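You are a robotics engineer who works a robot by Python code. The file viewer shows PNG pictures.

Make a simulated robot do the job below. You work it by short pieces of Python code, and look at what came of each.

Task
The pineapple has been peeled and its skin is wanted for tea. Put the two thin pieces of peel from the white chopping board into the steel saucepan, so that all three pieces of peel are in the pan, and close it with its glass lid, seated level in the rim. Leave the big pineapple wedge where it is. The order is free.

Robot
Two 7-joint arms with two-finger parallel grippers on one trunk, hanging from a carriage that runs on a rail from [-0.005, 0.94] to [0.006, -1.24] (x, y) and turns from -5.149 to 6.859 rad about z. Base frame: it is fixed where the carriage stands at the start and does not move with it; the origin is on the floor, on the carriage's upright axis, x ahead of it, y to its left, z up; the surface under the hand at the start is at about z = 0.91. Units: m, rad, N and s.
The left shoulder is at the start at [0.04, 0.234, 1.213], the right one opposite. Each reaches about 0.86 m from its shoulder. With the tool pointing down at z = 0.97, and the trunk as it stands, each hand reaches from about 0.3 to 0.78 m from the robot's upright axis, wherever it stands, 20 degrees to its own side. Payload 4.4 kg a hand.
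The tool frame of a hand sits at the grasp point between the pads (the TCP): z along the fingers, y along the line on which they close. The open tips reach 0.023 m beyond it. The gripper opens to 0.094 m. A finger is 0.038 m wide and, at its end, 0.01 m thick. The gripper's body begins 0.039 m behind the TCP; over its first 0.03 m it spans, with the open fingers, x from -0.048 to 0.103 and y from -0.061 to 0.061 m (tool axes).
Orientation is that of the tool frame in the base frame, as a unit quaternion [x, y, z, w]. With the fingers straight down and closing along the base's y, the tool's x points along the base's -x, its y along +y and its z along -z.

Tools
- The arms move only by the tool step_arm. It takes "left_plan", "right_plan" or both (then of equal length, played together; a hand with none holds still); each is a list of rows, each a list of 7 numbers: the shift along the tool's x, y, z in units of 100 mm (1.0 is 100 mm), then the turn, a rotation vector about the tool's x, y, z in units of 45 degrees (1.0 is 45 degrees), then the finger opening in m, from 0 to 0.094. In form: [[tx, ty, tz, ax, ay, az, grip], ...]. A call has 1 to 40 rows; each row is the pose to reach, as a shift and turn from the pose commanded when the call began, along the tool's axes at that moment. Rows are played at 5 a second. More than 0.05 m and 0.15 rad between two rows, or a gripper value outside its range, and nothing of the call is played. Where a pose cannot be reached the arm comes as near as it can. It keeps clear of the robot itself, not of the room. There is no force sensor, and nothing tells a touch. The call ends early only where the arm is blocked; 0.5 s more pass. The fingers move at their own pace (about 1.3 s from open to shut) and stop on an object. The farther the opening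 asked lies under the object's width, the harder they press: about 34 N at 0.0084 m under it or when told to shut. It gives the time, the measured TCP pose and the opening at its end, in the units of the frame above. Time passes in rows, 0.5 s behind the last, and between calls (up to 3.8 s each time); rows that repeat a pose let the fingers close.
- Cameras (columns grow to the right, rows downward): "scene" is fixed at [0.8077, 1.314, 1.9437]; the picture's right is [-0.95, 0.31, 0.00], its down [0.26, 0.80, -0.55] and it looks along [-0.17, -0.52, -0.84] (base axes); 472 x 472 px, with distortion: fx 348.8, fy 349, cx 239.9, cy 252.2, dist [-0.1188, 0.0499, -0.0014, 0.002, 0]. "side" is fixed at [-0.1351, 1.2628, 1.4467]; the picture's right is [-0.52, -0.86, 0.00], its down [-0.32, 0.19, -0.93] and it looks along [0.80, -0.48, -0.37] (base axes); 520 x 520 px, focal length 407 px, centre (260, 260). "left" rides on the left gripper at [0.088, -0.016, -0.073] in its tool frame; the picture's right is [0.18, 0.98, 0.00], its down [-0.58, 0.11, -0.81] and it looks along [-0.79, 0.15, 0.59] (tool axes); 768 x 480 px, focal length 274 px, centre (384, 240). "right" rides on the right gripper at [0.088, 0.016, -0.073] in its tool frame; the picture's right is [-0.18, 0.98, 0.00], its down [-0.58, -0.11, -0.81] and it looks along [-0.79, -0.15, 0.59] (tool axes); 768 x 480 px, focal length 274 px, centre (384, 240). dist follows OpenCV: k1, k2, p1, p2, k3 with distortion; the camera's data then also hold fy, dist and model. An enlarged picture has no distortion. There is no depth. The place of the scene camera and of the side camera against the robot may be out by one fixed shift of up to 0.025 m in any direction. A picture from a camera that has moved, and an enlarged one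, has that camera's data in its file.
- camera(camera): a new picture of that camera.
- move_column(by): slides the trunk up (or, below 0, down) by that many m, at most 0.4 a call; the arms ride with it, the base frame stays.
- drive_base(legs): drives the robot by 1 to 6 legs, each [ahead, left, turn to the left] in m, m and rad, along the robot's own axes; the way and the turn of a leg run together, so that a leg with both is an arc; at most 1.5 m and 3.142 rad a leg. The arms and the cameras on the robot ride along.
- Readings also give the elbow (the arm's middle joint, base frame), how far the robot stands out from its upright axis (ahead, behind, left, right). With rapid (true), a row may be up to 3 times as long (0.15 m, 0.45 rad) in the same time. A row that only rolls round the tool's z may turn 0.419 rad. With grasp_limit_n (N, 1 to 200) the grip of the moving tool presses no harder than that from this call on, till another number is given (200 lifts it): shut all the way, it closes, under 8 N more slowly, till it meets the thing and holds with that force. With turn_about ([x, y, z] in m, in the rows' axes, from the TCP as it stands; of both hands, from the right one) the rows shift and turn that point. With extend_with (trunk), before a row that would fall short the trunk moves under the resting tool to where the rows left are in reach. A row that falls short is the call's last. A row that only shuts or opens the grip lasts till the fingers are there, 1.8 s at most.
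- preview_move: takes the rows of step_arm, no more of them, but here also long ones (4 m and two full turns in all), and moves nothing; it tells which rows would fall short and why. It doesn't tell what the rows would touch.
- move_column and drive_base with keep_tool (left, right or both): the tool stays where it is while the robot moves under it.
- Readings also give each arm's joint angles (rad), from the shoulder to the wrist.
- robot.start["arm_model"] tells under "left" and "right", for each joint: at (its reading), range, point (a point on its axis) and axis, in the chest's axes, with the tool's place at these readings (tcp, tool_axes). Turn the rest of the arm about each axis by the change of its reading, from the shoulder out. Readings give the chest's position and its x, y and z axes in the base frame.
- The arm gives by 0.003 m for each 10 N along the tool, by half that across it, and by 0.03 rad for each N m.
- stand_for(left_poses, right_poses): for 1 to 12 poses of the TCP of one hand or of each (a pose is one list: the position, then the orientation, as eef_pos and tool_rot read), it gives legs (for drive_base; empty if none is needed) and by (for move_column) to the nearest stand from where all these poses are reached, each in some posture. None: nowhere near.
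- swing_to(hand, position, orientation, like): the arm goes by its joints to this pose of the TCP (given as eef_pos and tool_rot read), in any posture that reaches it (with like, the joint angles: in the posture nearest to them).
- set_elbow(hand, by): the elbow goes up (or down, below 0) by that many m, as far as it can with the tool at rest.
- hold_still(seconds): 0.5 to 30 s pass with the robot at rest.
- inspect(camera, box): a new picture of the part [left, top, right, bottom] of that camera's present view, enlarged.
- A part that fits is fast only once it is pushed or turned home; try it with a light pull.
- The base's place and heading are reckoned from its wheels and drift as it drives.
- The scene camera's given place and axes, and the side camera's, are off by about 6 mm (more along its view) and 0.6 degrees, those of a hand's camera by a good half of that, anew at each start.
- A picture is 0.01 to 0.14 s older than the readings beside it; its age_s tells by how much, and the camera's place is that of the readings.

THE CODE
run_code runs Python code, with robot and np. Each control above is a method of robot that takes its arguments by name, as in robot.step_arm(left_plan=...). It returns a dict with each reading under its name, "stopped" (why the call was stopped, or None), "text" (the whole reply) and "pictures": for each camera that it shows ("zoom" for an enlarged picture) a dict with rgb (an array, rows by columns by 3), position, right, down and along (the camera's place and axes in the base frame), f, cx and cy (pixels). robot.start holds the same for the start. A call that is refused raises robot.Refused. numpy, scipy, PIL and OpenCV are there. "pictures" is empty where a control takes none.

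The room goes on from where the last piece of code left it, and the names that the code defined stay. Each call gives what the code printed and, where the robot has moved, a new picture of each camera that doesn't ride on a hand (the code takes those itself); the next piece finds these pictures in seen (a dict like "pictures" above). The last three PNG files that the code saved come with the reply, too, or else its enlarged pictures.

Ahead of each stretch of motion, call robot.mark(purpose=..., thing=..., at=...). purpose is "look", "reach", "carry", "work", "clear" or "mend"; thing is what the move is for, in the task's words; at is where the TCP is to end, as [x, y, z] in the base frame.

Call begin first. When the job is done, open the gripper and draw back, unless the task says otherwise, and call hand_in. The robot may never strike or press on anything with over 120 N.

Request:
begin()

```text
The code runs in /workdir/runs/start0.
clock: 0.0
left_eef_pos: [0.35, 0.382, 1.1177]
left_tool_rot: [0.0, 1.0, 0.0, 0.0]
left_width: 0.0939
left_joint angles: [0.737, 1.306, -0.394, 2.29, 1.66, -1.97, 0.883]
left_elbow: [0.1359, 0.5929, 1.1536]
right_eef_pos: [0.6343, 0.0079, 1.2111]
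right_tool_rot: [-0.001, 1.0, 0.0, 0.0]
right_width: 0.094
right_joint angles: [1.728, 0.014, -1.312, 0.869, -1.618, 1.871, -2.272]
right_elbow: [0.4104, -0.2083, 1.2795]
trunk travel left (down, up): [-0.35, 0.42]
robot x, y, heading: [-0.0019, -0.0016, -0.002]
stands out: [0.688, 0.094, 0.673, 0.298]
chest position: [0.0003, 0.0002, 1.2128]
chest axes: [[1.0, 0.0, 0.0], [0.0, 1.0, 0.0], [0.0, 0.0, 1.0]]
at 0 s; pictures: scene, side
```

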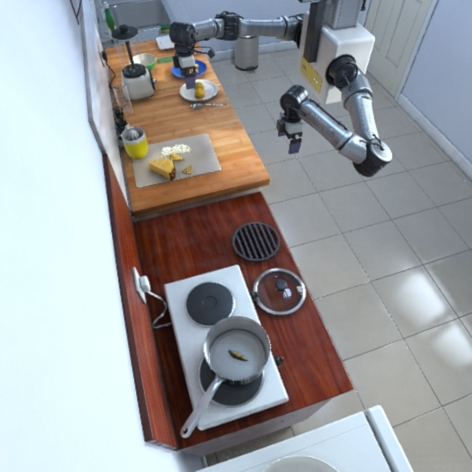

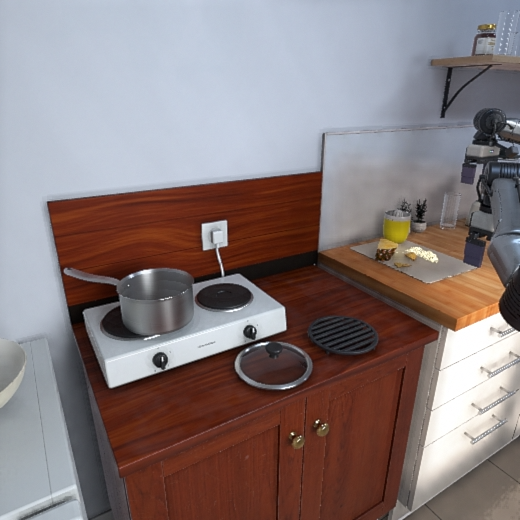

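```python
import json
from PIL import Image
print(robot.start.keys())
print(robot.start['arm_model'])
for k,v in robot.start['pictures'].items():
    print(k,{a:b for a,b in v.items() if a!='rgb'})
z1=robot.inspect(camera='scene',box=[125,120,225,200])
z2=robot.inspect(camera='scene',box=[175,290,295,440])
z3=robot.inspect(camera='scene',box=[235,250,320,335])
print(z1['text'])
```

```text
dict_keys(['stopped', 'text', 'clock', 'left_eef_pos', 'left_tool_rot', 'left_width', 'left_joint angles', 'left_elbow', 'right_eef_pos', 'right_tool_rot', 'right_width', 'right_joint angles', 'right_elbow', 'trunk travel left (down, up)', 'robot x, y, heading', 'stands out', 'chest position', 'chest axes', 'pictures', 'arm_model'])
{'left': {'at': [0.7367, 1.30498, -0.39375, 2.29022, 1.65963, -1.96995, 0.88261], 'range': [[-1.15192, 2.96706], [-0.40143, 2.56563], [-2.56563, 2.56563], [0.03491, 2.51327], [-2.86234, 2.86234], [-2.00713, 2.00713], [-3.00197, 3.00197]], 'point': [[0.04, 0.1614, 0.0], [0.04, 0.2343, 0.0], [0.0598, 0.3428, -0.0218], [0.1353, 0.5925, -0.062], [0.2196, 0.539, -0.019], [0.3491, 0.3815, 0.067], [0.3491, 0.3815, 0.012]], 'axis': [[0.0, -1.0, 0.0], [0.7407, 0.0, 0.6718], [-0.1765, -0.9649, 0.1946], [0.3145, -0.2426, -0.9177], [-0.5852, 0.7116, -0.3887], [-0.7724, -0.6352, 0.0], [0.0, 0.0, 1.0]], 'slides': [False, False, False, False, False, False, False], 'tcp': [0.3491, 0.3815, -0.095], 'tool_axes': [[-1.0, 0.0, 0.0], [0.0, 1.0, 0.0], [0.0, 0.0, -1.0]]}, 'right': {'at': [1.7277, 0.01326, -1.31161, 0.86882, -1.61844, 1.87099, -2.27294], 'range': [[-1.15192, 2.96706], [-0.40143, 2.56563], [-2.56563, 2.56563], [0.03491, 2.51327], [-2.86234, 2.86234], [-2.00713, 2.00713], [-3.00197, 3.00197]], 'point': [[0.04, -0.1614, 0.0], [0.04, -0.2344, 0.0], [0.151, -0.2358, 0.0176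], [0.409, -0.2091, 0.0665], [0.4974, -0.1529, 0.0959], [0.6339, 0.0085, 0.1614], [0.6339, 0.0085, 0.1064]], 'axis': [[0.0, -1.0, 0.0], [0.1563, 0.0, -0.9877], [0.9876, -0.0133, 0.1563], [-0.1544, -0.2563, 0.9542], [0.6168, 0.7294, 0.2957], [-0.7636, 0.6457, 0.0], [0.0, -0.0001, -1.0]], 'slides': [False, False, False, False, False, False, False], 'tcp': [0.6339, 0.0085, -0.0006], 'tool_axes': [[-1.0, -0.0002, 0.0], [-0.0002, 1.0, -0.0001], [0.0, -0.0001, -1.0]]}}
scene {'position': array([0.8077, 1.314 , 1.9437]), 'right': array([-0.9522,  0.3055,  0.    ]), 'down': array([ 0.2555,  0.7964, -0.5481]), 'along': array([-0.1675, -0.5219, -0.8364]), 'f': 348.8, 'cx': 239.9, 'cy': 252.2, 'fy': 349.0, 'dist': array([-0.1188,  0.0499, -0.0014,  0.002 ,  0.    ]), 'model': 'radial', 'age_s': 0.062}
right {'position': array([0.544 , 0.0267, 1.282 ]), 'right': array([1.840e-01, 9.829e-01, 6.000e-04]), 'down': array([ 0.5808, -0.1091,  0.8067]), 'along': array([ 0.793 , -0.1481, -0.591 ]), 'f': 274.4, 'cx': 384.0, 'cy': 240.0, 'age_s': 0.024}
left {'position': array([0.2614, 0.3664, 1.1901]), 'right': array([-0.1838,  0.983 , -0.0015]), 'down': array([0.5804, 0.1098, 0.8069]), 'along': array([ 0.7933,  0.1474, -0.5906]), 'f': 274.4, 'cx': 384.0, 'cy': 240.0, 'age_s': 0.041}
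side {'position': array([-0.1351,  1.2628,  1.4467]), 'right': array([-0.5152, -0.8571,  0.    ]), 'down': array([-0.3194,  0.192 , -0.928 ]), 'along': array([ 0.7954, -0.478 , -0.3727]), 'f': 407.3, 'cx': 260.0, 'cy': 260.0, 'age_s': 0.079}
4.56 times; it has an f, cx and cy of its own
at 0 s; pictures: 002_zoom.png, 003_zoom.png, 004_zoom.png
```

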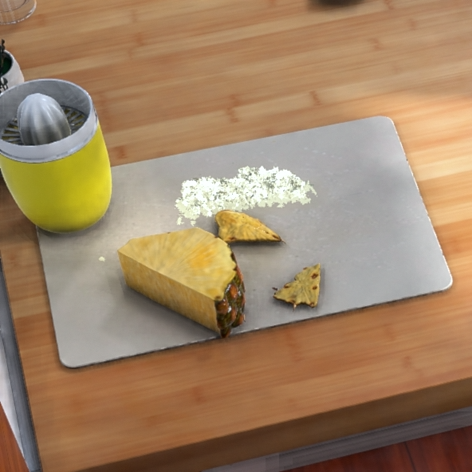

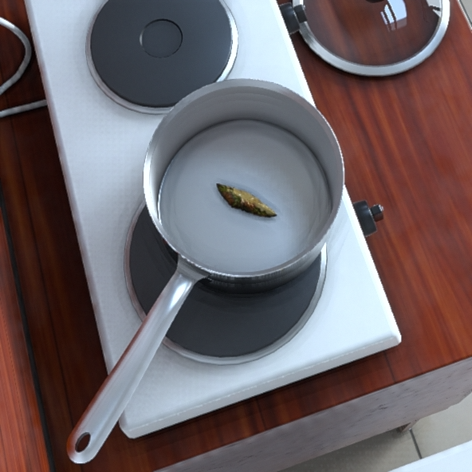

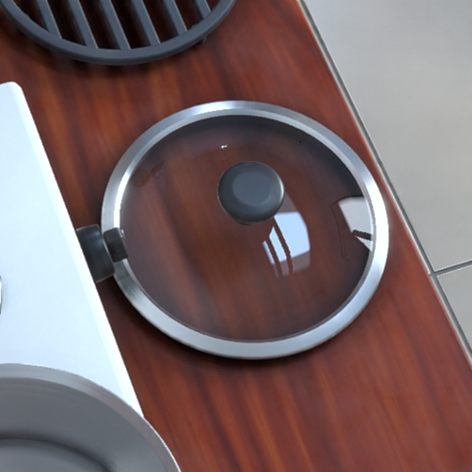

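```python
s1=robot.inspect(camera='side',box=[360,215,460,295])
s2=robot.inspect(camera='side',box=[55,240,215,360])
s3=robot.inspect(camera='side',box=[225,320,325,405])
```

```text
at 0 s; pictures: 005_zoom.png, 006_zoom.png, 007_zoom.png
```

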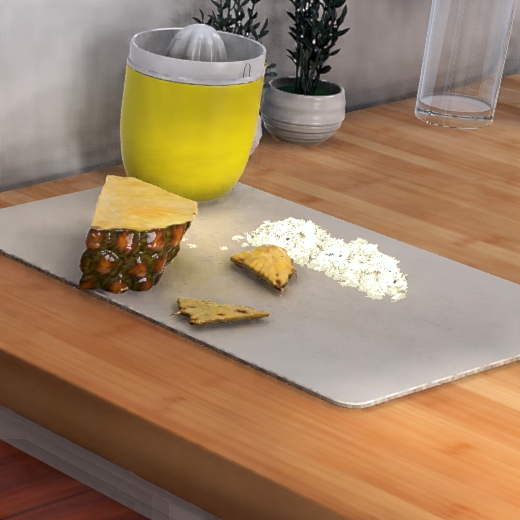

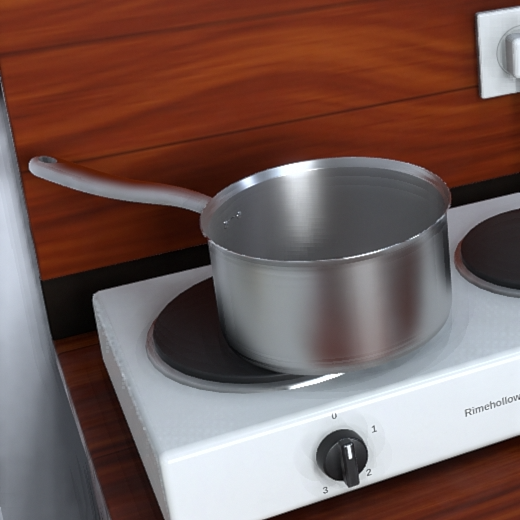

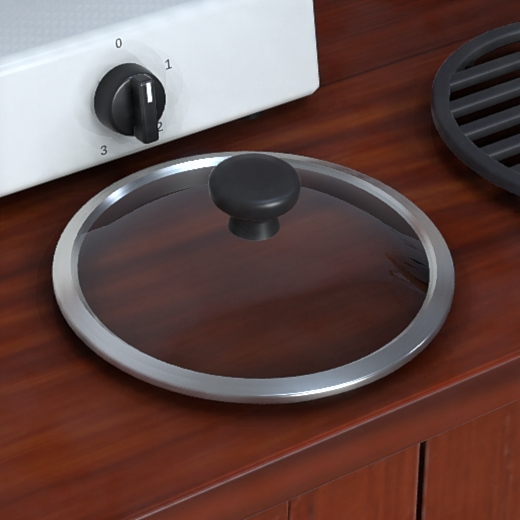

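```python
cl=robot.camera(camera='left')['pictures']['left']; cr=robot.camera(camera='right')['pictures']['right']
Image.fromarray(cl['rgb']).save('cl.png'); Image.fromarray(cr['rgb']).save('cr.png')
```

```text
at 0 s; pictures: cl.png, cr.png
```

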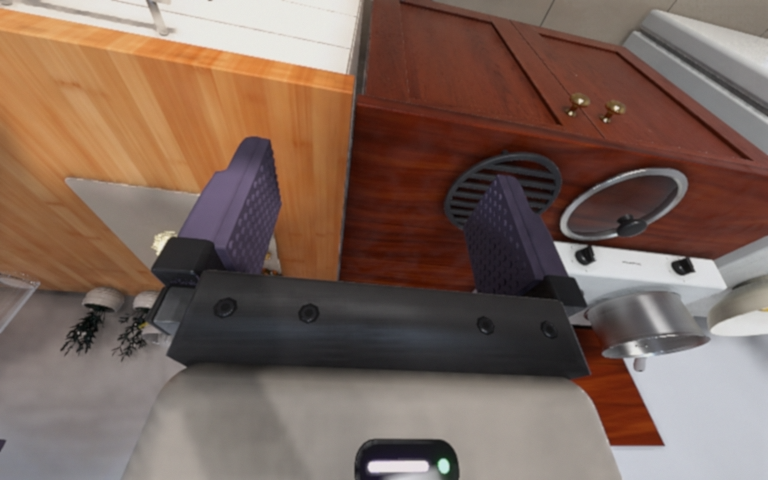

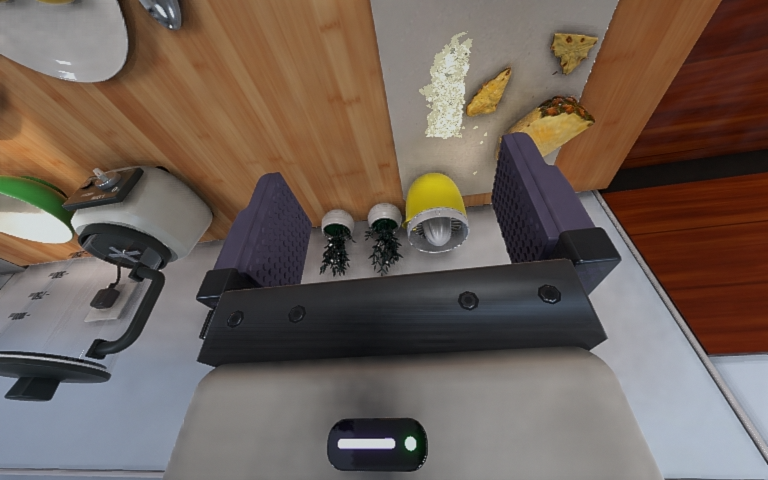

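```python
r1=robot.inspect(camera='right',box=[440,10,620,150])
l1=robot.inspect(camera='left',box=[545,150,705,260])
l2=robot.inspect(camera='left',box=[570,270,730,380])
for z in (z1,z2,z3,s1,s2,s3,r1,l1,l2):
    p=z['pictures']['zoom']; print(p['rgb'].shape,{a:b for a,b in p.items() if a!='rgb'})
```

```text
(472, 472, 3) {'position': array([0.8077, 1.314 , 1.9437]), 'right': array([-0.9522,  0.3055,  0.    ]), 'down': array([ 0.2555,  0.7964, -0.5481]), 'along': array([-0.1675, -0.5219, -0.8364]), 'f': 1590.0, 'cx': 540.1, 'cy': 664.8, 'age_s': 0.062}
(472, 472, 3) {'position': array([0.8077, 1.314 , 1.9437]), 'right': array([-0.9522,  0.3055,  0.    ]), 'down': array([ 0.2555,  0.7964, -0.5481]), 'along': array([-0.1675, -0.5219, -0.8364]), 'f': 1045.8, 'cx': 252.2, 'cy': -113.5, 'age_s': 0.062}
(472, 472, 3) {'position': array([0.8077, 1.314 , 1.9437]), 'right': array([-0.9522,  0.3055,  0.    ]), 'down': array([ 0.2555,  0.7964, -0.5481]), 'along': array([-0.1675, -0.5219, -0.8364]), 'f': 1914.2, 'cx': 27.1, 'cy': 12.0, 'age_s': 0.062}
(520, 520, 3) {'position': array([-0.1351,  1.2628,  1.4467]), 'right': array([-0.5152, -0.8571,  0.    ]), 'down': array([-0.3194,  0.192 , -0.928 ]), 'along': array([ 0.7954, -0.478 , -0.3727]), 'f': 2118.1, 'cx': -520.0, 'cy': 286.0, 'age_s': 0.079}
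(520, 520, 3) {'position': array([-0.1351,  1.2628,  1.4467]), 'right': array([-0.5152, -0.8571,  0.    ]), 'down': array([-0.3194,  0.192 , -0.928 ]), 'along': array([ 0.7954, -0.478 , -0.3727]), 'f': 1323.8, 'cx': 666.2, 'cy': 130.0, 'age_s': 0.079}
(520, 520, 3) {'position': array([-0.1351,  1.2628,  1.4467]), 'right': array([-0.5152, -0.8571,  0.    ]), 'down': array([-0.3194,  0.192 , -0.928 ]), 'along': array([ 0.7954, -0.478 , -0.3727]), 'f': 2118.1, 'cx': 182.0, 'cy': -273.0, 'age_s': 0.079}
(480, 768, 3) {'position': array([0.544 , 0.0267, 1.282 ]), 'right': array([1.840e-01, 9.829e-01, 6.000e-04]), 'down': array([ 0.5808, -0.1091,  0.8067]), 'along': array([ 0.793 , -0.1481, -0.591 ]), 'f': 940.6, 'cx': -116.6, 'cy': 788.6, 'age_s': 0.024}
(480, 768, 3) {'position': array([0.2614, 0.3664, 1.1901]), 'right': array([-0.1838,  0.983 , -0.0015]), 'down': array([0.5804, 0.1098, 0.8069]), 'along': array([ 0.7933,  0.1474, -0.5906]), 'f': 1197.2, 'cx': -667.6, 'cy': 392.7, 'age_s': 0.041}
(480, 768, 3) {'position': array([0.2614, 0.3664, 1.1901]), 'right': array([-0.1838,  0.983 , -0.0015]), 'down': array([0.5804, 0.1098, 0.8069]), 'along': array([ 0.7933,  0.1474, -0.5906]), 'f': 1197.2, 'cx': -776.7, 'cy': -130.9, 'age_s': 0.041}
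at 0 s; pictures: 010_zoom.png, 011_zoom.png, 012_zoom.png
```

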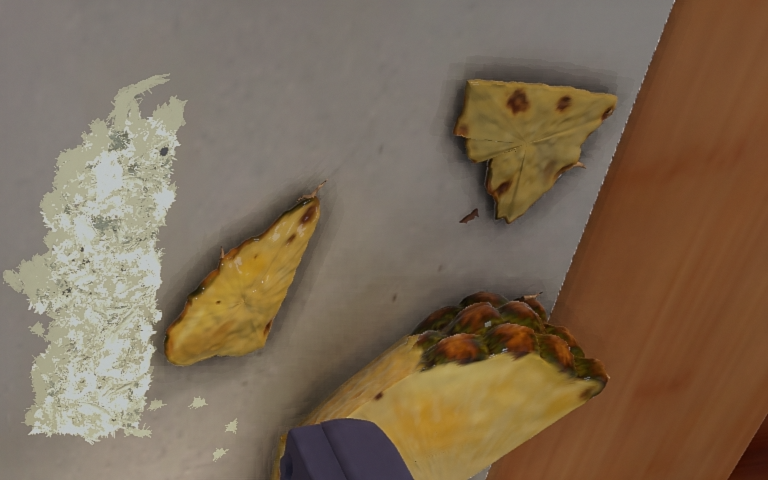

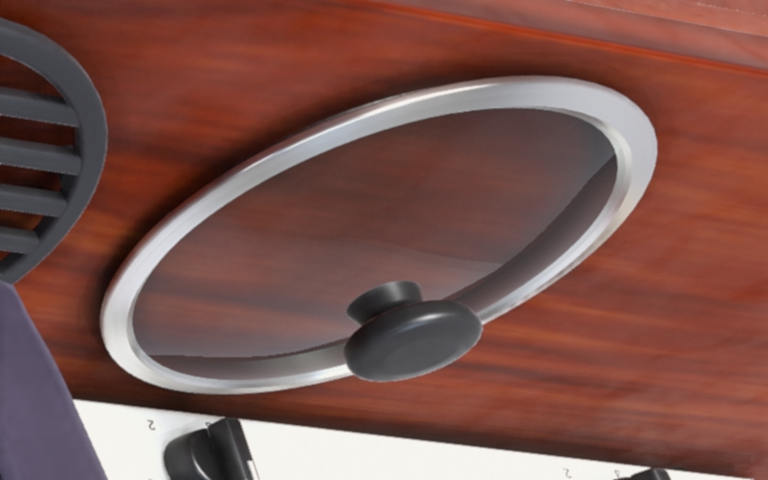

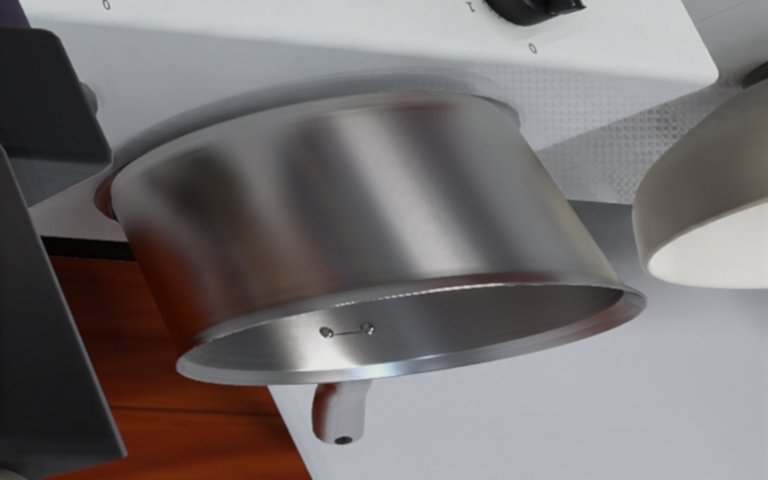

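```python
from scipy.spatial.transform import Rotation as Rot
from scipy.optimize import least_squares
import cv2
np.set_printoptions(precision=4,suppress=True)
def P(z):
    return z['pictures']['zoom'] if 'pictures' in z else z
def ray(p,u,v):
    p=P(p)
    x=(u-p['cx'])/p['f']; y=(v-p['cy'])/p.get('fy',p['f'])
    if 'dist' in p:
        K=np.eye(3); q=cv2.undistortPoints(np.array([[[x,y]]],float),K,np.array(p['dist'])); x,y=q[0,0]
    d=x*p['right']+y*p['down']+p['along']
    return p['position'],d/np.linalg.norm(d)
def proj(p,X):
    p=P(p); X=np.atleast_2d(X)-p['position']
    z=X@p['along']; return np.c_[p['cx']+p['f']*(X@p['right'])/z, p['cy']+p['f']*(X@p['down'])/z]
def onz(p,u,v,z):
    o,d=ray(p,u,v); return o+d*(z-o[2])/d[2]
def tri(*obs):
    A=np.zeros((3,3));b=np.zeros(3); rs=[ray(*o) for o in obs]
    for o,d in rs:
        M=np.eye(3)-np.outer(d,d);A+=M;b+=M@o
    X=np.linalg.solve(A,b)
    return X,[round(float(np.linalg.norm(np.cross(X-o,d))),4) for o,d in rs]
print('peelA (triangle) tip near robot/-y corner')
print(tri((z1,317,306),(r1,615,97)), tri((z1,319,264),(r1,468,81),(s1,269,314)))
print(tri((z1,274,295),(r1,508,222),(s1,178,299)))
print('peelB tip',tri((z1,282,240),(r1,318,196),(s1,282,289)))
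print('wedge',tri((z1,216,300),(r1,605,382),(s1,91,227)))
print('knob top',tri((z3,251,190),(s3,255,177),(l1,415,345)))
print(tri((z3,251,190),(s3,255,177)),tri((z3,251,190),(l1,415,345)),tri((s3,255,177),(l1,415,345)))
print('handle hole',tri((z2,83,442),(s2,46,160),(l2,344,440)))
print('board corner',tri((z1,451,289),(s1,352,407)))
```

```text
peelA (triangle) tip near robot/-y corner
(array([0.6869, 0.2407, 0.9222]), [0.0116, 0.0116]) (array([0.6727, 0.1915, 0.9265]), [0.0117, 0.0111, 0.0012])
(array([0.7207, 0.2185, 0.926 ]), [0.0114, 0.0103, 0.0016])
peelB tip (array([0.6974, 0.1503, 0.9275]), [0.0113, 0.0114, 0.0007])
wedge (array([0.7701, 0.251 , 0.9644]), [0.0079, 0.0059, 0.0033])
knob top (array([0.5216, 0.8301, 0.9155]), [0.0114, 0.0031, 0.01])
(array([0.514 , 0.8383, 0.9249]), [0.0023, 0.0023]) (array([0.5205, 0.83  , 0.9131]), [0.0106, 0.0106]) (array([0.5301, 0.8254, 0.9126]), [0.0001, 0.0001])
handle hole (array([0.9126, 1.1898, 1.0413]), [0.0088, 0.0044, 0.0076])
board corner (array([0.5552, 0.2636, 0.9256]), [0.0022, 0.0022])
at 0 s; pictures: none, as the robot has not moved
```

```python
f1=robot.inspect(camera='scene',box=[265,105,325,165])
f2=robot.inspect(camera='scene',box=[160,40,220,100])
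f3=robot.inspect(camera='side',box=[430,190,520,280])
L=np.array(robot.start['left_eef_pos']);Rr=np.array(robot.start['right_eef_pos'])
for c,T in ((f1,L),(f2,Rr),(f3,L)):
    print(proj(c,[T,T+[0,0.047,-0.023],T+[0,-0.047,-0.023]]))
```

```text
[[129.9967 281.8963]
 [161.4422 383.2223]
 [ 90.386  260.4329]]
[[168.4668 295.5177]
 [193.7633 384.6677]
 [156.4328 291.4488]]
[[296.5038 356.9432]
 [212.3602 434.2828]
 [353.888  388.6634]]
at 0 s; pictures: 013_zoom.png, 014_zoom.png, 015_zoom.png
```

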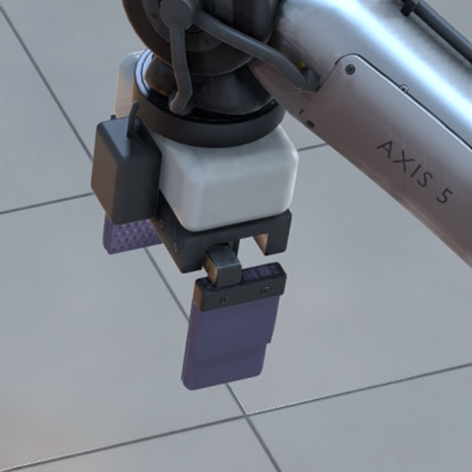

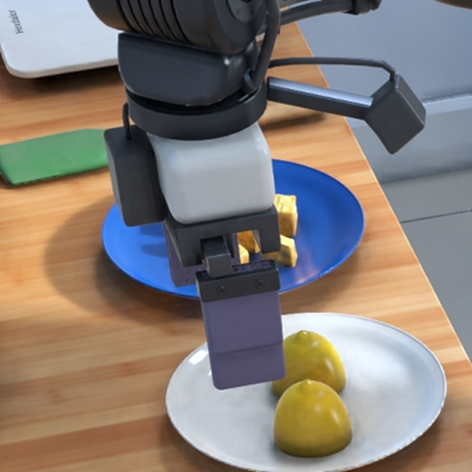

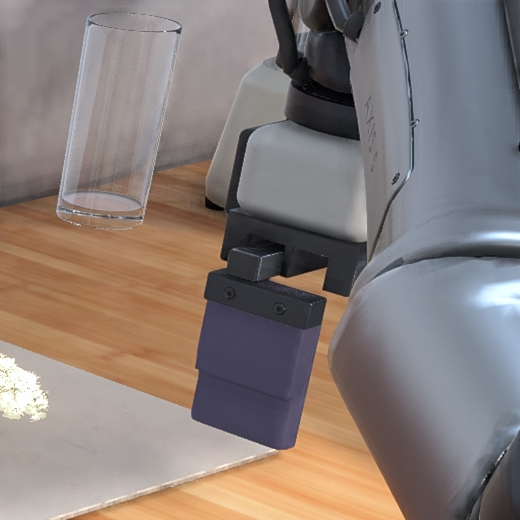

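```python
cams={'scene':[z1,z2,z3,f1,f2],'side':[s1,s2,s3,f3],'right':[r1],'left':[l1,l2]}
def camname(z):
    for k,v in cams.items():
        if any(z is a for a in v): return k
names=['scene','side','right','left']
known=[(f1,223,382,L+[0,0.056,-0.023]),(f2,250,384,Rr+[0,0.056,-0.023]),(f3,239,436,L+[0,0.056,-0.023])]
pts={'A1':[(z1,317,306),(r1,615,97)],
 'A2':[(z1,319,264),(r1,468,81),(s1,269,314)],
 'A3':[(z1,274,295),(r1,508,222),(s1,178,299)],
 'Btip':[(z1,282,240),(r1,318,196),(s1,282,289)],
 'crumb':[(z1,275,288),(r1,470,216)],
 'knob':[(z3,251,189),(s3,255,176),(l1,415,347)],
 'hole':[(z2,83,442),(s2,46,160),(l2,344,440)],
 'corner':[(z1,451,289),(s1,352,407)],
}
def adj(p,name,x):
    p=dict(P(p)); i=names.index(name); e=x[3+6*i:9+6*i]
    R=Rot.from_rotvec(e[3:]).as_matrix()
    p['position']=p['position']+e[:3]+(x[:3] if i<2 else 0)
    for k in('right','down','along'): p[k]=R@p[k]
    return p
X0=np.concatenate([tri(*o)[0] for o in pts.values()])
def res(x):
    r=list(x[:3]/0.02)
    for i in range(4):
        e=x[3+6*i:9+6*i]; k=1 if i<2 else .55
        r+=list(e[:3]/(0.004*k))+list(e[3:]/(0.006*k))
    for z,u,v,X in known:
        o,d=ray(adj(z,camname(z),x),u,v); r+=list(np.cross(X-o,d)/0.0015)
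    for j,ob in enumerate(pts.values()):
        X=x[27+3*j:30+3*j]
        for z,u,v in ob:
            o,d=ray(adj(z,camname(z),x),u,v); r+=list(np.cross(X-o,d)/0.0012)
    return np.array(r)
sol=least_squares(res,np.r_[np.zeros(27),X0]); xs=sol.x
print(sol.cost,xs[:3]);print(xs[3:27].reshape(4,6))
for j,k in enumerate(pts): print(k,xs[27+3*j:30+3*j])
```

```text
5.196887940595494 [ 0.015  -0.0002 -0.0064]
[[ 0.0027 -0.0006 -0.0004 -0.0029 -0.0027  0.0057]
 [-0.0021  0.0006  0.0002  0.      0.0011  0.0022]
 [ 0.0013 -0.0004  0.0006  0.     -0.0013 -0.0008]
 [ 0.0011  0.0003  0.001   0.0005 -0.0005 -0.0009]]
A1 [0.703  0.2414 0.9172]
A2 [0.689  0.1916 0.9195]
A3 [0.7375 0.2192 0.9191]
Btip [0.7146 0.1497 0.9196]
crumb [0.7339 0.2063 0.9162]
knob [0.5359 0.8316 0.9115]
hole [0.9259 1.1926 1.0387]
corner [0.5799 0.2499 0.9116]
at 0 s; pictures: none, as the robot has not moved
```

```python
def C(z): return adj(z,camname(z),xs)
def fitcircle(obs,x0):
    def r(x):
        out=[]
        t=np.linspace(0,2*np.pi,1440)
        cir=np.c_[x[0]+x[3]*np.cos(t),x[1]+x[3]*np.sin(t),np.full_like(t,x[2])]
        for c,pp in obs:
            q=proj(c,cir); 
            for u,v in pp:
                d=np.hypot(q[:,0]-u,q[:,1]-v); i=min(d.argmin(),len(t)-2); 
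                e=q[i+1]-q[i]; e/=np.linalg.norm(e)
                out.append((e[0]*(v-q[i,1])-e[1]*(u-q[i,0]))/c['f']*np.linalg.norm(x[:3]-c['position'])*1000)
        return np.array(out)
    s=least_squares(r,x0,diff_step=1e-4); return s.x,np.round(s.fun,1)
lid,e=fitcircle([(C(z3),[(101,228),(388,235),(238,100),(255,359),(140,140),(345,322),(150,320),(350,146)]),
   (C(s3),[(52,272),(454,280),(260,403),(110,365),(400,366),(120,182),(390,184)]),
   (C(l1),[(101,322),(657,145),(530,75),(210,393),(300,133),(570,272)])],[0.536,0.83,0.87,0.09])
print(lid,e)
pan,e=fitcircle([(C(z2),[(143,180),(344,178),(243,80),(245,279),(172,108),(316,108),(316,249)]),
   (C(s2),[(201,222),(451,195),(340,157),(300,263),(250,176),(400,246)]),
   (C(l2),[(176,368),(646,300),(290,384),(500,283),(480,360),(300,308)])],[0.72,1.0,1.03,0.09])
print(pan,e)
def overlay(z,curves,name,c=None):
    im=P(z)['rgb'].copy(); c=c or C(z)
    for cv in curves:
        q=proj(c,cv)
        for a in q: cv2.circle(im,(int(round(a[0])),int(round(a[1]))),1,(0,255,0),-1)
    return im
def circ(x,n=60):
    t=np.linspace(0,2*np.pi,n); return np.c_[x[0]+x[3]*np.cos(t),x[1]+x[3]*np.sin(t),np.full_like(t,x[2])]
def hcat(ims):
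    h=max(i.shape[0] for i in ims); return np.hstack([np.pad(i,((0,h-i.shape[0]),(0,0),(0,0))) for i in ims])
Image.fromarray(hcat([overlay(z,[circ(lid)],'') for z in (z3,s3,l1)])).save('o1.png')
Image.fromarray(hcat([overlay(z,[circ(pan)],'') for z in (z2,s2,l2)])).save('o2.png')
```

```text
[0.5355 0.832  0.8654 0.0898] [-0.  -1.   0.5 -0.1 -1.9 -3.2 -0.8  0.4  0.3 -1.6  1.2  1.9  0.  -0.1
  1.2  0.3 -0.4  0.8  1.3  1.3  2.4]
[0.7475 1.0287 1.0322 0.0884] [-0.6 -0.1 -1.5  1.3 -0.1  0.4  1.5 -2.3  0.6  0.9 -0.   0.1  1.3  0.2
 -0.6  1.8 -1.1  0.1  1.2]
at 0 s; pictures: o1.png, o2.png
```

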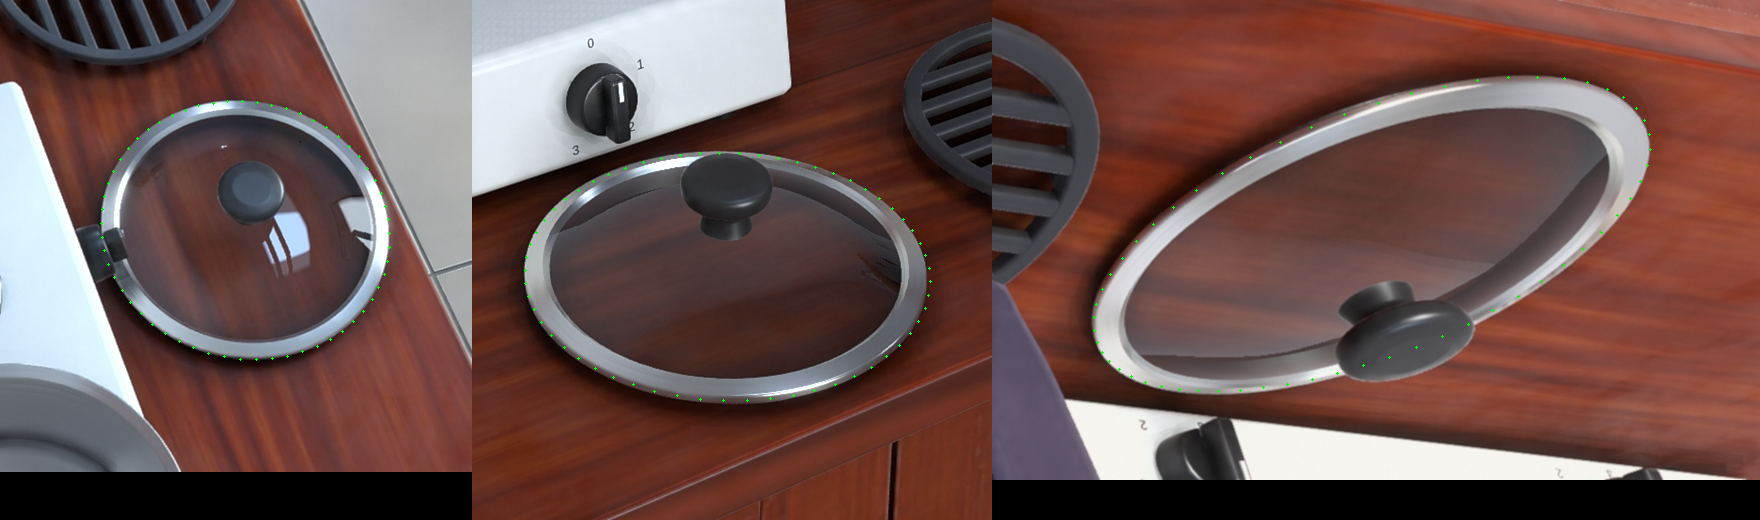

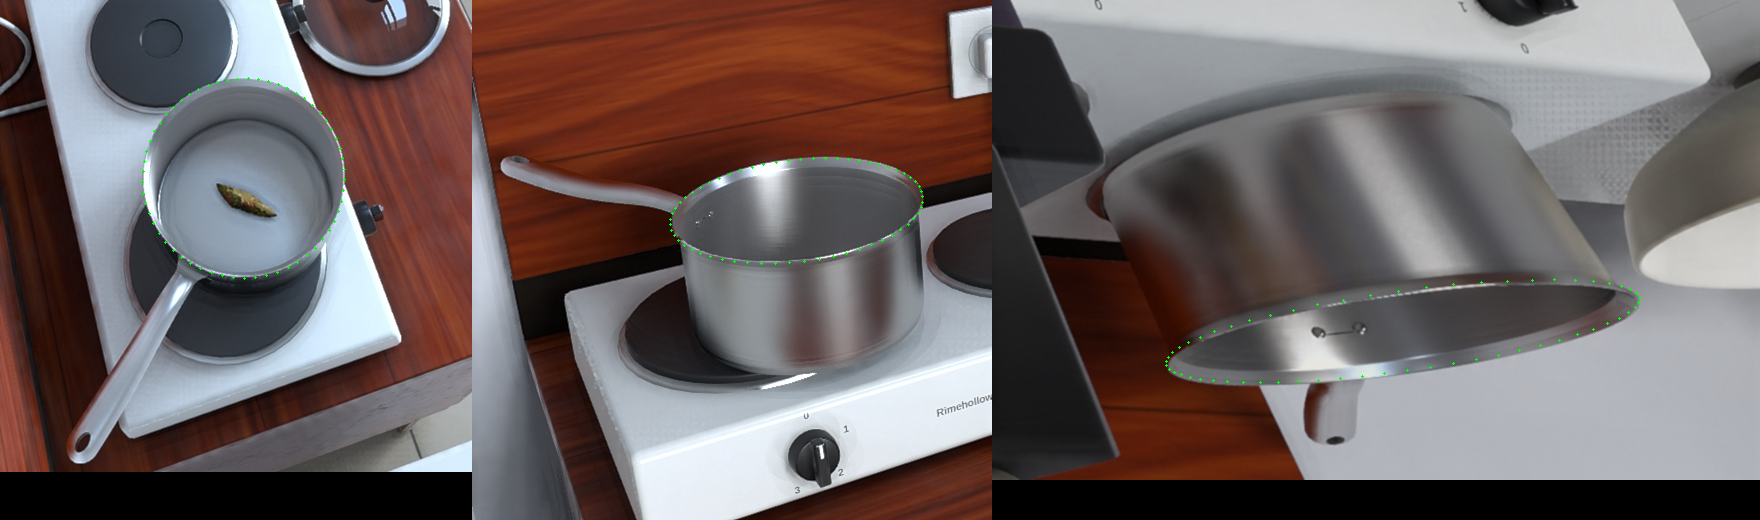

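```python
def ortho(c,z,xr,yr,s=4000,grid=0.01):
    # image: up=+x, left=+y
    xs_=np.arange(xr[1],xr[0],-1/s); ys_=np.arange(yr[1],yr[0],-1/s)
    Y,X=np.meshgrid(ys_,xs_)
    q=proj(c,np.c_[X.ravel(),Y.ravel(),np.full(X.size,z)]).astype(np.float32).reshape(*X.shape,2)
    im=cv2.remap(c['rgb'],q[...,0],q[...,1],cv2.INTER_LINEAR).copy()
    for x in np.arange(np.ceil(xr[0]/grid)*grid,xr[1],grid):
        r=int((xr[1]-x)*s); im[min(r,im.shape[0]-1),::4]=(0,0,255); cv2.putText(im,'%.2f'%x,(0,r),0,0.35,(255,255,255))
    for y in np.arange(np.ceil(yr[0]/grid)*grid,yr[1],grid):
        cc=int((yr[1]-y)*s); im[::4,min(cc,im.shape[1]-1)]=(0,0,255); cv2.putText(im,'%.2f'%y,(cc-14,10),0,0.35,(255,255,255))
    return im
Image.fromarray(hcat([ortho(C(z),0.919,(0.66,0.83),(0.08,0.27)) for z in (r1,z1)])).save('o1.png')
sa=robot.inspect(camera='side',box=[385,248,425,278]); cams['side'].append(sa)
Image.fromarray(P(sa)['rgb']).save('o2.png')
za=robot.inspect(camera='scene',box=[160,145,200,185]); cams['scene'].append(za)
Image.fromarray(P(za)['rgb']).save('o3.png')
```

```text
at 0 s; pictures: o1.png, o2.png, o3.png
```

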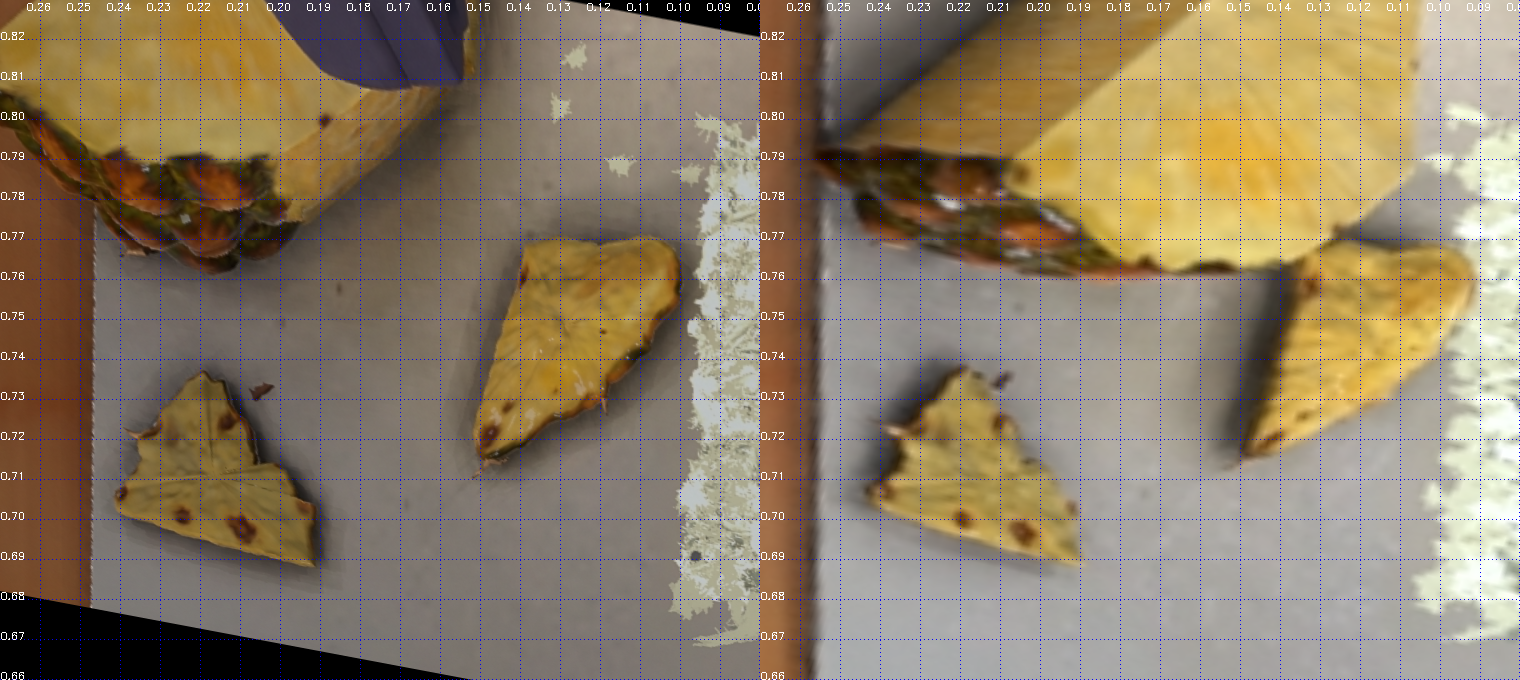

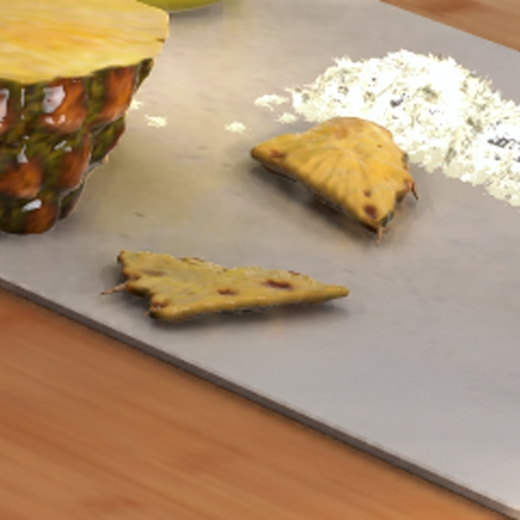

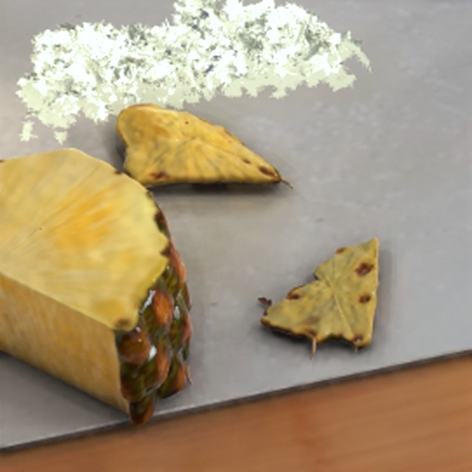

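```python
R0=Rot.from_quat([0,1,0,0])
def ori(yaw,lean=0):
    return Rot.from_euler('z',yaw,degrees=True)*Rot.from_euler('y',-lean,degrees=True)*R0
def pose(p,yaw,lean=0): return list(map(float,p))+list(map(float,ori(yaw,lean).as_quat()))
ps=[pose([0.711,0.218,0.938],38),pose([0.749,0.125,0.938],-18),pose([0.749,0.125,1.03],-18),pose([0.73,1.01,1.0],40),pose([0.73,1.01,1.09],40)]
print(robot.stand_for(left_poses=ps)['text'])
ps2=ps+[pose([0.7475,1.029,1.07],40),pose([0.7475,1.029,1.11],40),pose([0.5355,0.832,0.905],40)]
print(robot.stand_for(left_poses=ps2)['text'])
print(robot.stand_for(left_poses=ps2[5:])['text'])
M=robot.start['arm_model']['left']
def fk(q,M=M):
    R=np.eye(3); t=np.zeros(3); pts_=[]
    for i in range(7):
        a=np.array(M['axis'][i]);p=np.array(M['point'][i]); pts_.append(R@p+t)
        Ri=Rot.from_rotvec(a/np.linalg.norm(a)*(q[i]-M['at'][i])).as_matrix()
        t=t+R@(p-Ri@p); R=R@Ri
    return R@np.array(M['tcp'])+t, R@np.array(M['tool_axes']).T, pts_
for j4 in (0.035,0.1,0.2,0.3,0.4,0.5,0.6,0.7,0.8,0.9):
    q=np.array(M['at']);q[3]=j4; pp=fk(q)[2]; print(j4,np.linalg.norm(pp[5]-pp[1]))
```

```text
legs: None
by: None
legs: None
by: None
legs: [[-0.0038, 0.7549, 0.0], [0.0, 0.0, -1.047]]
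by: 0.0
0.035 0.7009102113028789
0.1 0.7021773270305571
0.2 0.7026854267846767
0.3 0.7014456896374557
0.4 0.6984612595667611
0.5 0.6937397064237754
0.6 0.6872930100909244
0.7 0.6791375356185283
0.8 0.6692939996944408
0.9 0.6577874289701052
at 0 s; pictures: scene, side
```

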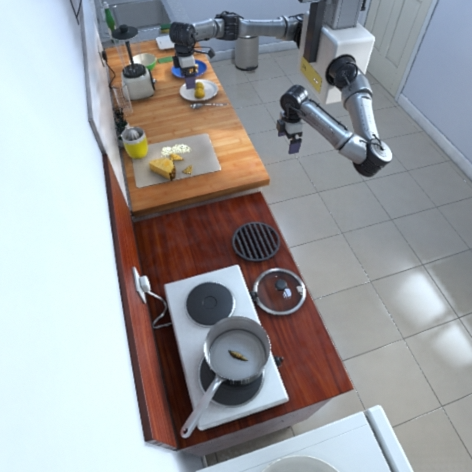

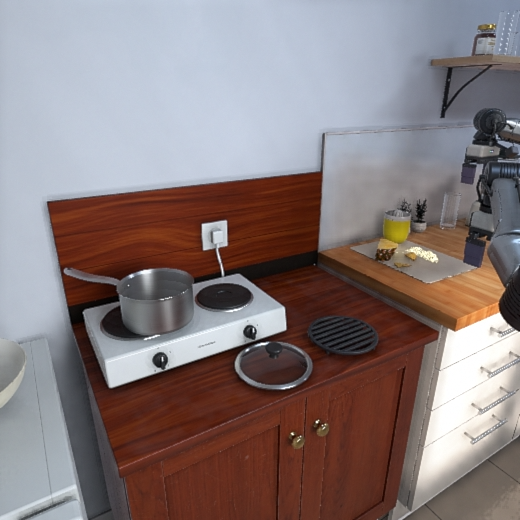

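```python
ps3=[pose([0.711,0.218,0.938],38),pose([0.711,0.218,1.03],38),pose([0.7475,1.029,1.0],30),pose([0.7475,1.029,1.07],30),pose([0.7475,1.029,1.11],30),pose([0.5355,0.832,0.905],30)]
print(robot.stand_for(left_poses=ps3)['text'])
print(robot.stand_for(left_poses=ps[1:3])['text'])
rng=np.array(M['range'])
def ik(p,R,stand,q0,w=0.02):
    # stand=(y,heading,z)
    Rc=Rot.from_euler('z',stand[1]).as_matrix(); c=np.array([0,stand[0],stand[2]])
    pl=Rc.T@(np.array(p)-c); Rl=Rc.T@R.as_matrix()
    def f(q):
        t,Rm,_=fk(q); return np.r_[(t-pl)*10,Rot.from_matrix(Rm.T@Rl).as_rotvec(),w*(q-q0)]
    q=least_squares(f,np.clip(q0,rng[:,0]+0.051,rng[:,1]-0.051),bounds=(rng[:,0]+0.05,rng[:,1]-0.05)).x
    t,Rm,pp=fk(q); return q,np.linalg.norm(t-pl),Rc@pp[3]+c
q=np.array(M['at'])
S1=(0.35,-1.047,1.213);S2=(0.56,-1.047,1.213)
seq=[(S1,[0.494,0.194,1.118],-60),(S1,[0.749,0.125,1.03],-18),(S1,[0.749,0.125,0.938],-18),(S1,[0.749,0.125,1.1],-18),(S2,[0.749,0.335,1.1],-18),(S2,[0.7475,1.029,1.1],30),(S2,[0.7475,1.029,1.0],30),(S2,[0.7475,1.029,1.1],30),(S2,[0.711,0.218,1.05],38),(S2,[0.711,0.218,0.938],38),(S2,[0.7475,1.029,1.1],38),(S2,[0.5355,0.832,1.05],38),(S2,[0.5355,0.832,0.905],38),(S2,[0.7475,1.029,1.12],38)]
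prev=seq[0]
for s in seq:
    for a in np.linspace(0.1,1,10):
        st=tuple(np.array(prev[0])*(1-a)+np.array(s[0])*a)
        q,e,el=ik(np.array(prev[1])*(1-a)+np.array(s[1])*a,ori(prev[2]*(1-a)+s[2]*a),st,q)
    print(s[1:],np.round(q,2),round(e,4),el); prev=s
```

```text
legs: [[-0.0035, 0.6799, 0.0], [0.0, 0.0, -1.571]]
by: 0.0
legs: [[0.0, 0.0, -1.047]]
by: 0.0
([0.494, 0.194, 1.118], -60) [ 1.03  1.21 -0.71  2.23  1.64 -1.96  0.95] 0.0 [0.5912 0.4802 1.1555]
([0.749, 0.125, 1.03], -18) [ 1.1   1.   -0.83  1.22  1.21 -1.79  0.82] 0.0 [0.5885 0.4032 1.1311]
([0.749, 0.125, 0.938], -18) [ 0.96  0.97 -0.85  1.16  1.19 -1.61  0.8 ] 0.0 [0.5794 0.4044 1.0973]
([0.749, 0.125, 1.1], -18) [ 1.23  0.99 -0.82  1.21  1.21 -1.93  0.82] 0.0 [0.5926 0.3927 1.1583]
([0.749, 0.335, 1.1], -18) [ 1.23  0.99 -0.82  1.21  1.21 -1.93  0.82] 0.0 [0.5926 0.6027 1.1583]
([0.7475, 1.029, 1.1], 30) [ 1.18  2.13 -1.51  0.93  1.9  -1.48  0.36] 0.0 [0.4314 0.9477 1.2811]
([0.7475, 1.029, 1.0], 30) [ 1.37  2.09 -1.81  0.93  1.91 -1.31  0.36] 0.0 [0.4398 0.9485 1.2375]
([0.7475, 1.029, 1.1], 30) [ 1.18  2.13 -1.51  0.93  1.9  -1.48  0.36] 0.0 [0.4315 0.9476 1.2812]
([0.711, 0.218, 1.05], 38) [ 1.37  0.76 -1.14  0.98  1.28 -1.73  1.88] 0.0 [0.5719 0.5107 1.1682]
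([0.711, 0.218, 0.938], 38) [ 1.21  0.72 -1.16  0.91  1.26 -1.54  1.85] 0.0 [0.5611 0.5079 1.1199]
([0.7475, 1.029, 1.1], 38) [ 1.19  2.13 -1.5   0.93  1.89 -1.48  0.5 ] 0.0 [0.4313 0.948  1.2803]
([0.5355, 0.832, 1.05], 38) [ 1.41  2.52 -1.57  2.2   1.63 -1.53  1.39] 0.0067 [0.2939 1.0089 1.2573]
([0.5355, 0.832, 0.905], 38) [ 0.04  2.15 -1.61  2.14  2.57 -0.01  0.68] 0.0 [0.5042 0.8158 1.392 ]
([0.7475, 1.029, 1.12], 38) [ 0.49  2.14 -1.68  0.92  2.72 -1.22  0.23] 0.0 [0.4671 0.8836 1.3663]
at 0 s; pictures: scene, side
```

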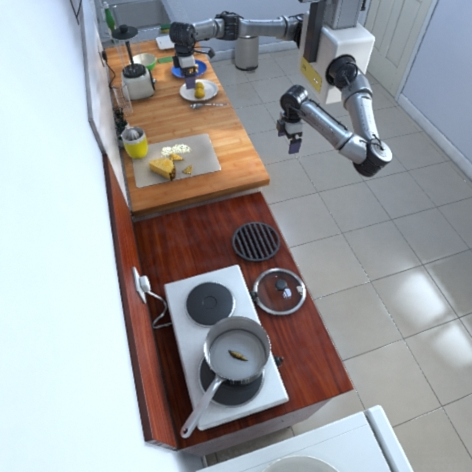

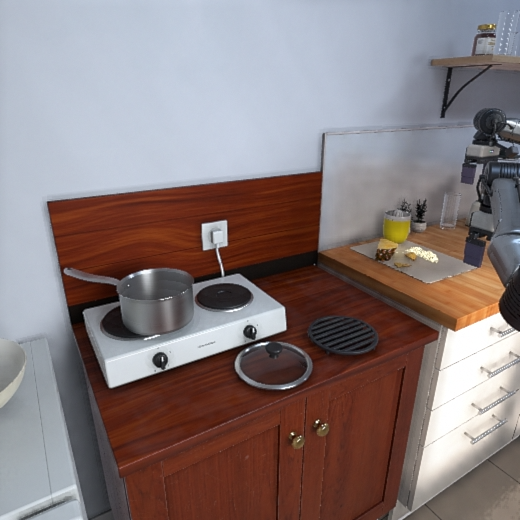

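```python
def plan(p0,R0_,wps,g0,g1=None,gspan=(0,1),vmax=0.046,wmax=0.13,acc=0.012,vend=0.008,rad=0.06,hold=0):
    """wps: list of (pos, Rot). returns list of (pos,Rot,grip)"""
    Ps=[np.array(p0,float)]+[np.array(w[0],float) for w in wps]; Rs=[R0_]+[w[1] for w in wps]
    K=vmax/wmax
    V=[np.r_[p,K*(r*R0_.inv()).as_rotvec()] for p,r in zip(Ps,Rs)]
    pts_=[V[0]]
    for i in range(1,len(V)-1):
        a,b,c=V[i-1],V[i],V[i+1]; la,lc=np.linalg.norm((b-a)[:3]),np.linalg.norm((c-b)[:3])
        rr=wps[i-1][2] if len(wps[i-1])>2 else rad
        A=b+(a-b)*min(rr/max(la,1e-6),0.5); Cc=b+(c-b)*min(rr/max(lc,1e-6),0.5)
        for t in np.linspace(0,1,20): pts_.append((1-t)**2*A+2*t*(1-t)*b+t*t*Cc)
    pts_.append(V[-1]); pts_=np.array(pts_)
    d=np.diff(pts_,axis=0); ds=np.maximum(np.linalg.norm(d[:,:3],axis=1),np.linalg.norm(d[:,3:],axis=1))
    s=np.r_[0,np.cumsum(ds+1e-9)]; T=s[-1]
    n=1
    while True:
        k=np.arange(n); v=np.minimum(np.minimum(acc*(k+1),vend+acc*0.75*(n-1-k)),vmax)
        if v.sum()>=T: break
        n+=1
    ss=np.cumsum(v)*T/v.sum()
    out=[]; g1=g0 if g1 is None else g1
    for x in ss:
        w=np.array([np.interp(x,s,pts_[:,j]) for j in range(6)])
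        out.append((w[:3],Rot.from_rotvec(w[3:]/K)*R0_,g1 if x/T>=gspan[0] else g0))
    return out+[out[-1]]*hold
def rows(p0,R,pl):
    return [[float(a) for a in np.r_[R.inv().apply(p-p0)*10,(R.inv()*r).as_rotvec()/(np.pi/4),g]] for p,r,g in pl]
st={}
def upd(r,sync=False):
    st['r']=r; st['p']=np.array(r['left_eef_pos']); st['R']=Rot.from_quat(r['left_tool_rot'])
    if sync or r['stopped']: st['cp'],st['cR']=st['p'],st['R']
def yawof(R):
    y=R.apply([0,1,0]); return np.degrees(np.arctan2(-y[0],y[1]))
def show(r):
    print('t',r['clock'],'stopped',r['stopped'],'p',r['left_eef_pos'],'yaw %.1f'%yawof(Rot.from_quat(r['left_tool_rot'])),'z',Rot.from_quat(r['left_tool_rot']).apply([0,0,1]),'w',r['left_width'],'\n q',r['left_joint angles'],'elbow',r['left_elbow'],'base',r['robot x, y, heading'],'chest',r['chest position'])
def go(wps,g1=None,preview=False,limit=None,**k):
    pl=plan(st['cp'],st['cR'],wps,st['g'],g1,**k); rw=rows(st['cp'],st['cR'],pl)
    if preview:
        print(len(rw),'rows;',robot.preview_move(left_plan=rw)['text']); return pl
    kw={} if limit is None else dict(grasp_limit_n=limit)
    r=robot.step_arm(left_plan=rw,**kw); st['cp'],st['cR'],st['g']=pl[-1]; upd(r); show(r); return r
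st['g']=0.094
robot.mark(purpose='reach',thing='the longer thin piece of peel',at=[0.749,0.125,0.939])
r=robot.drive_base(legs=[[-0.096,0.184,-0.96]]); upd(r,True); print(r['text'])
```

```text
clock: 3.0
left_eef_pos: [0.5114, 0.1324, 1.1188]
left_tool_rot: [0.462, 0.887, 0.001, 0.001]
left_width: 0.0939
left_joint angles: [0.737, 1.306, -0.394, 2.29, 1.66, -1.97, 0.883]
left_elbow: [0.5612, 0.4276, 1.1524]
right_eef_pos: [0.369, -0.3165, 1.2126]
right_tool_rot: [0.462, 0.887, 0.0, 0.0]
right_width: 0.094
right_joint angles: [1.728, 0.014, -1.311, 0.869, -1.618, 1.871, -2.272]
right_elbow: [0.0623, -0.257, 1.2764]
trunk travel left (down, up): [-0.35, 0.42]
robot x, y, heading: [-0.0006, 0.2012, -0.964]
stands out: [0.689, 0.094, 0.673, 0.298]
chest position: [-0.0016, 0.1989, 1.2125]
chest axes: [[0.5726, -0.8198, 0.0004], [0.8198, 0.5726, 0.0001], [-0.0003, 0.0002, 1.0]]
at 3 s; pictures: scene, side
```

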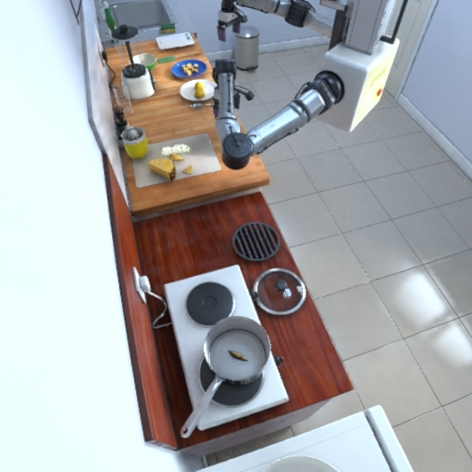

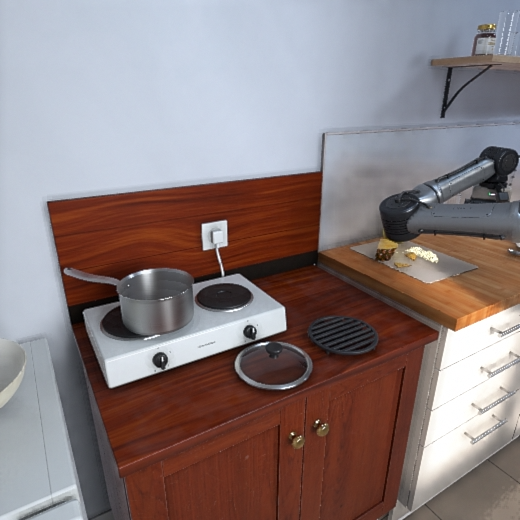

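```python
h0=robot.camera(camera='left')['pictures']['left']; Image.fromarray(h0['rgb']).save('h.png')
print(proj(h0,[[0.749,0.125,0.92],[0.711,0.215,0.92]]))
pl=go([([0.70,0.130,1.06],ori(-22)),([0.747,0.125,0.995],ori(-20))],g1=0.058,preview=True)
```

```text
[[502.8447 194.4216]
 [566.2151 134.4436]]
10 rows; every row is in reach
at 3 s; pictures: scene, side, h.png
```

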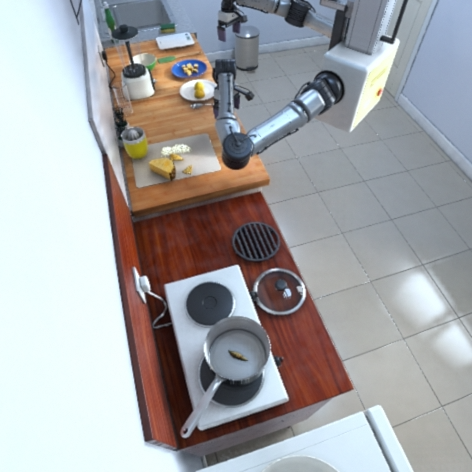

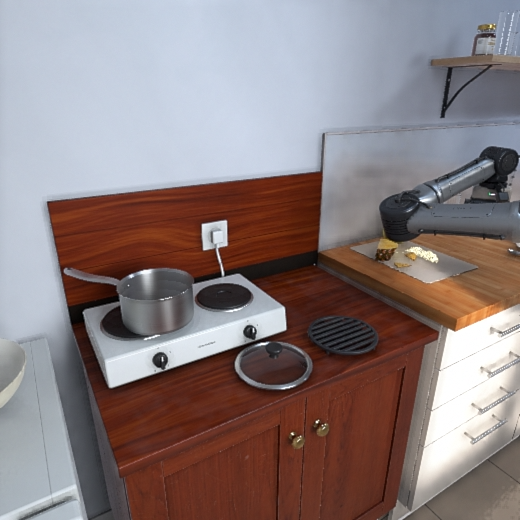

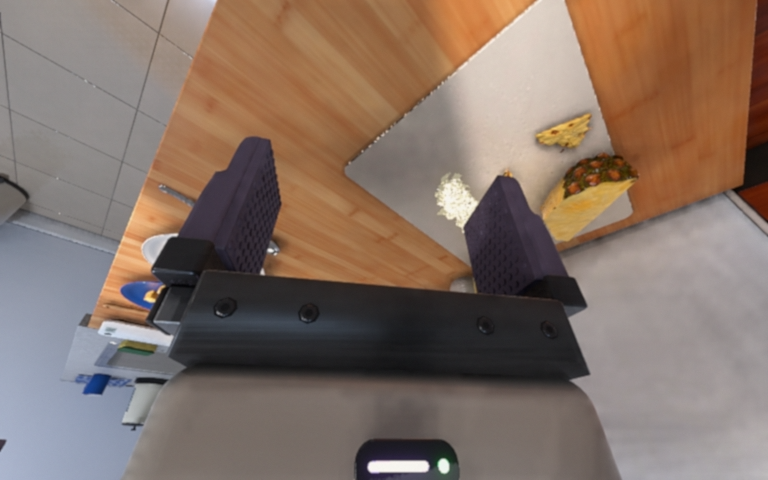

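```python
h0z=robot.inspect(camera='left',box=[430,90,650,230])
r=go([([0.70,0.130,1.06],ori(-22)),([0.747,0.125,0.995],ori(-20))],g1=0.056)
h1=robot.camera(camera='left')['pictures']['left']; Image.fromarray(h1['rgb']).save('h.png')
h1z=robot.inspect(camera='left',box=[270,20,590,220]); Image.fromarray(P(h1z)['rgb']).save('hz.png')
Image.fromarray(hcat([ortho(P(z),0.919,(0.66,0.83),(0.07,0.26)) for z in (h1z,h0z)])).save('o1.png')
```

```text
t 5.4 stopped None p [0.748, 0.1236, 0.9938] yaw -20.0 z [-0.0027 -0.0036 -1.    ] w 0.056 
 q [0.733, 1.176, -0.565, 1.456, 1.258, -1.731, 0.71] elbow [0.5629, 0.3939, 1.1151] base [-0.0007, 0.2014, -0.964] chest [-0.002, 0.1993, 1.213]
at 5 s; pictures: scene, side, h.png, hz.png, o1.png
```

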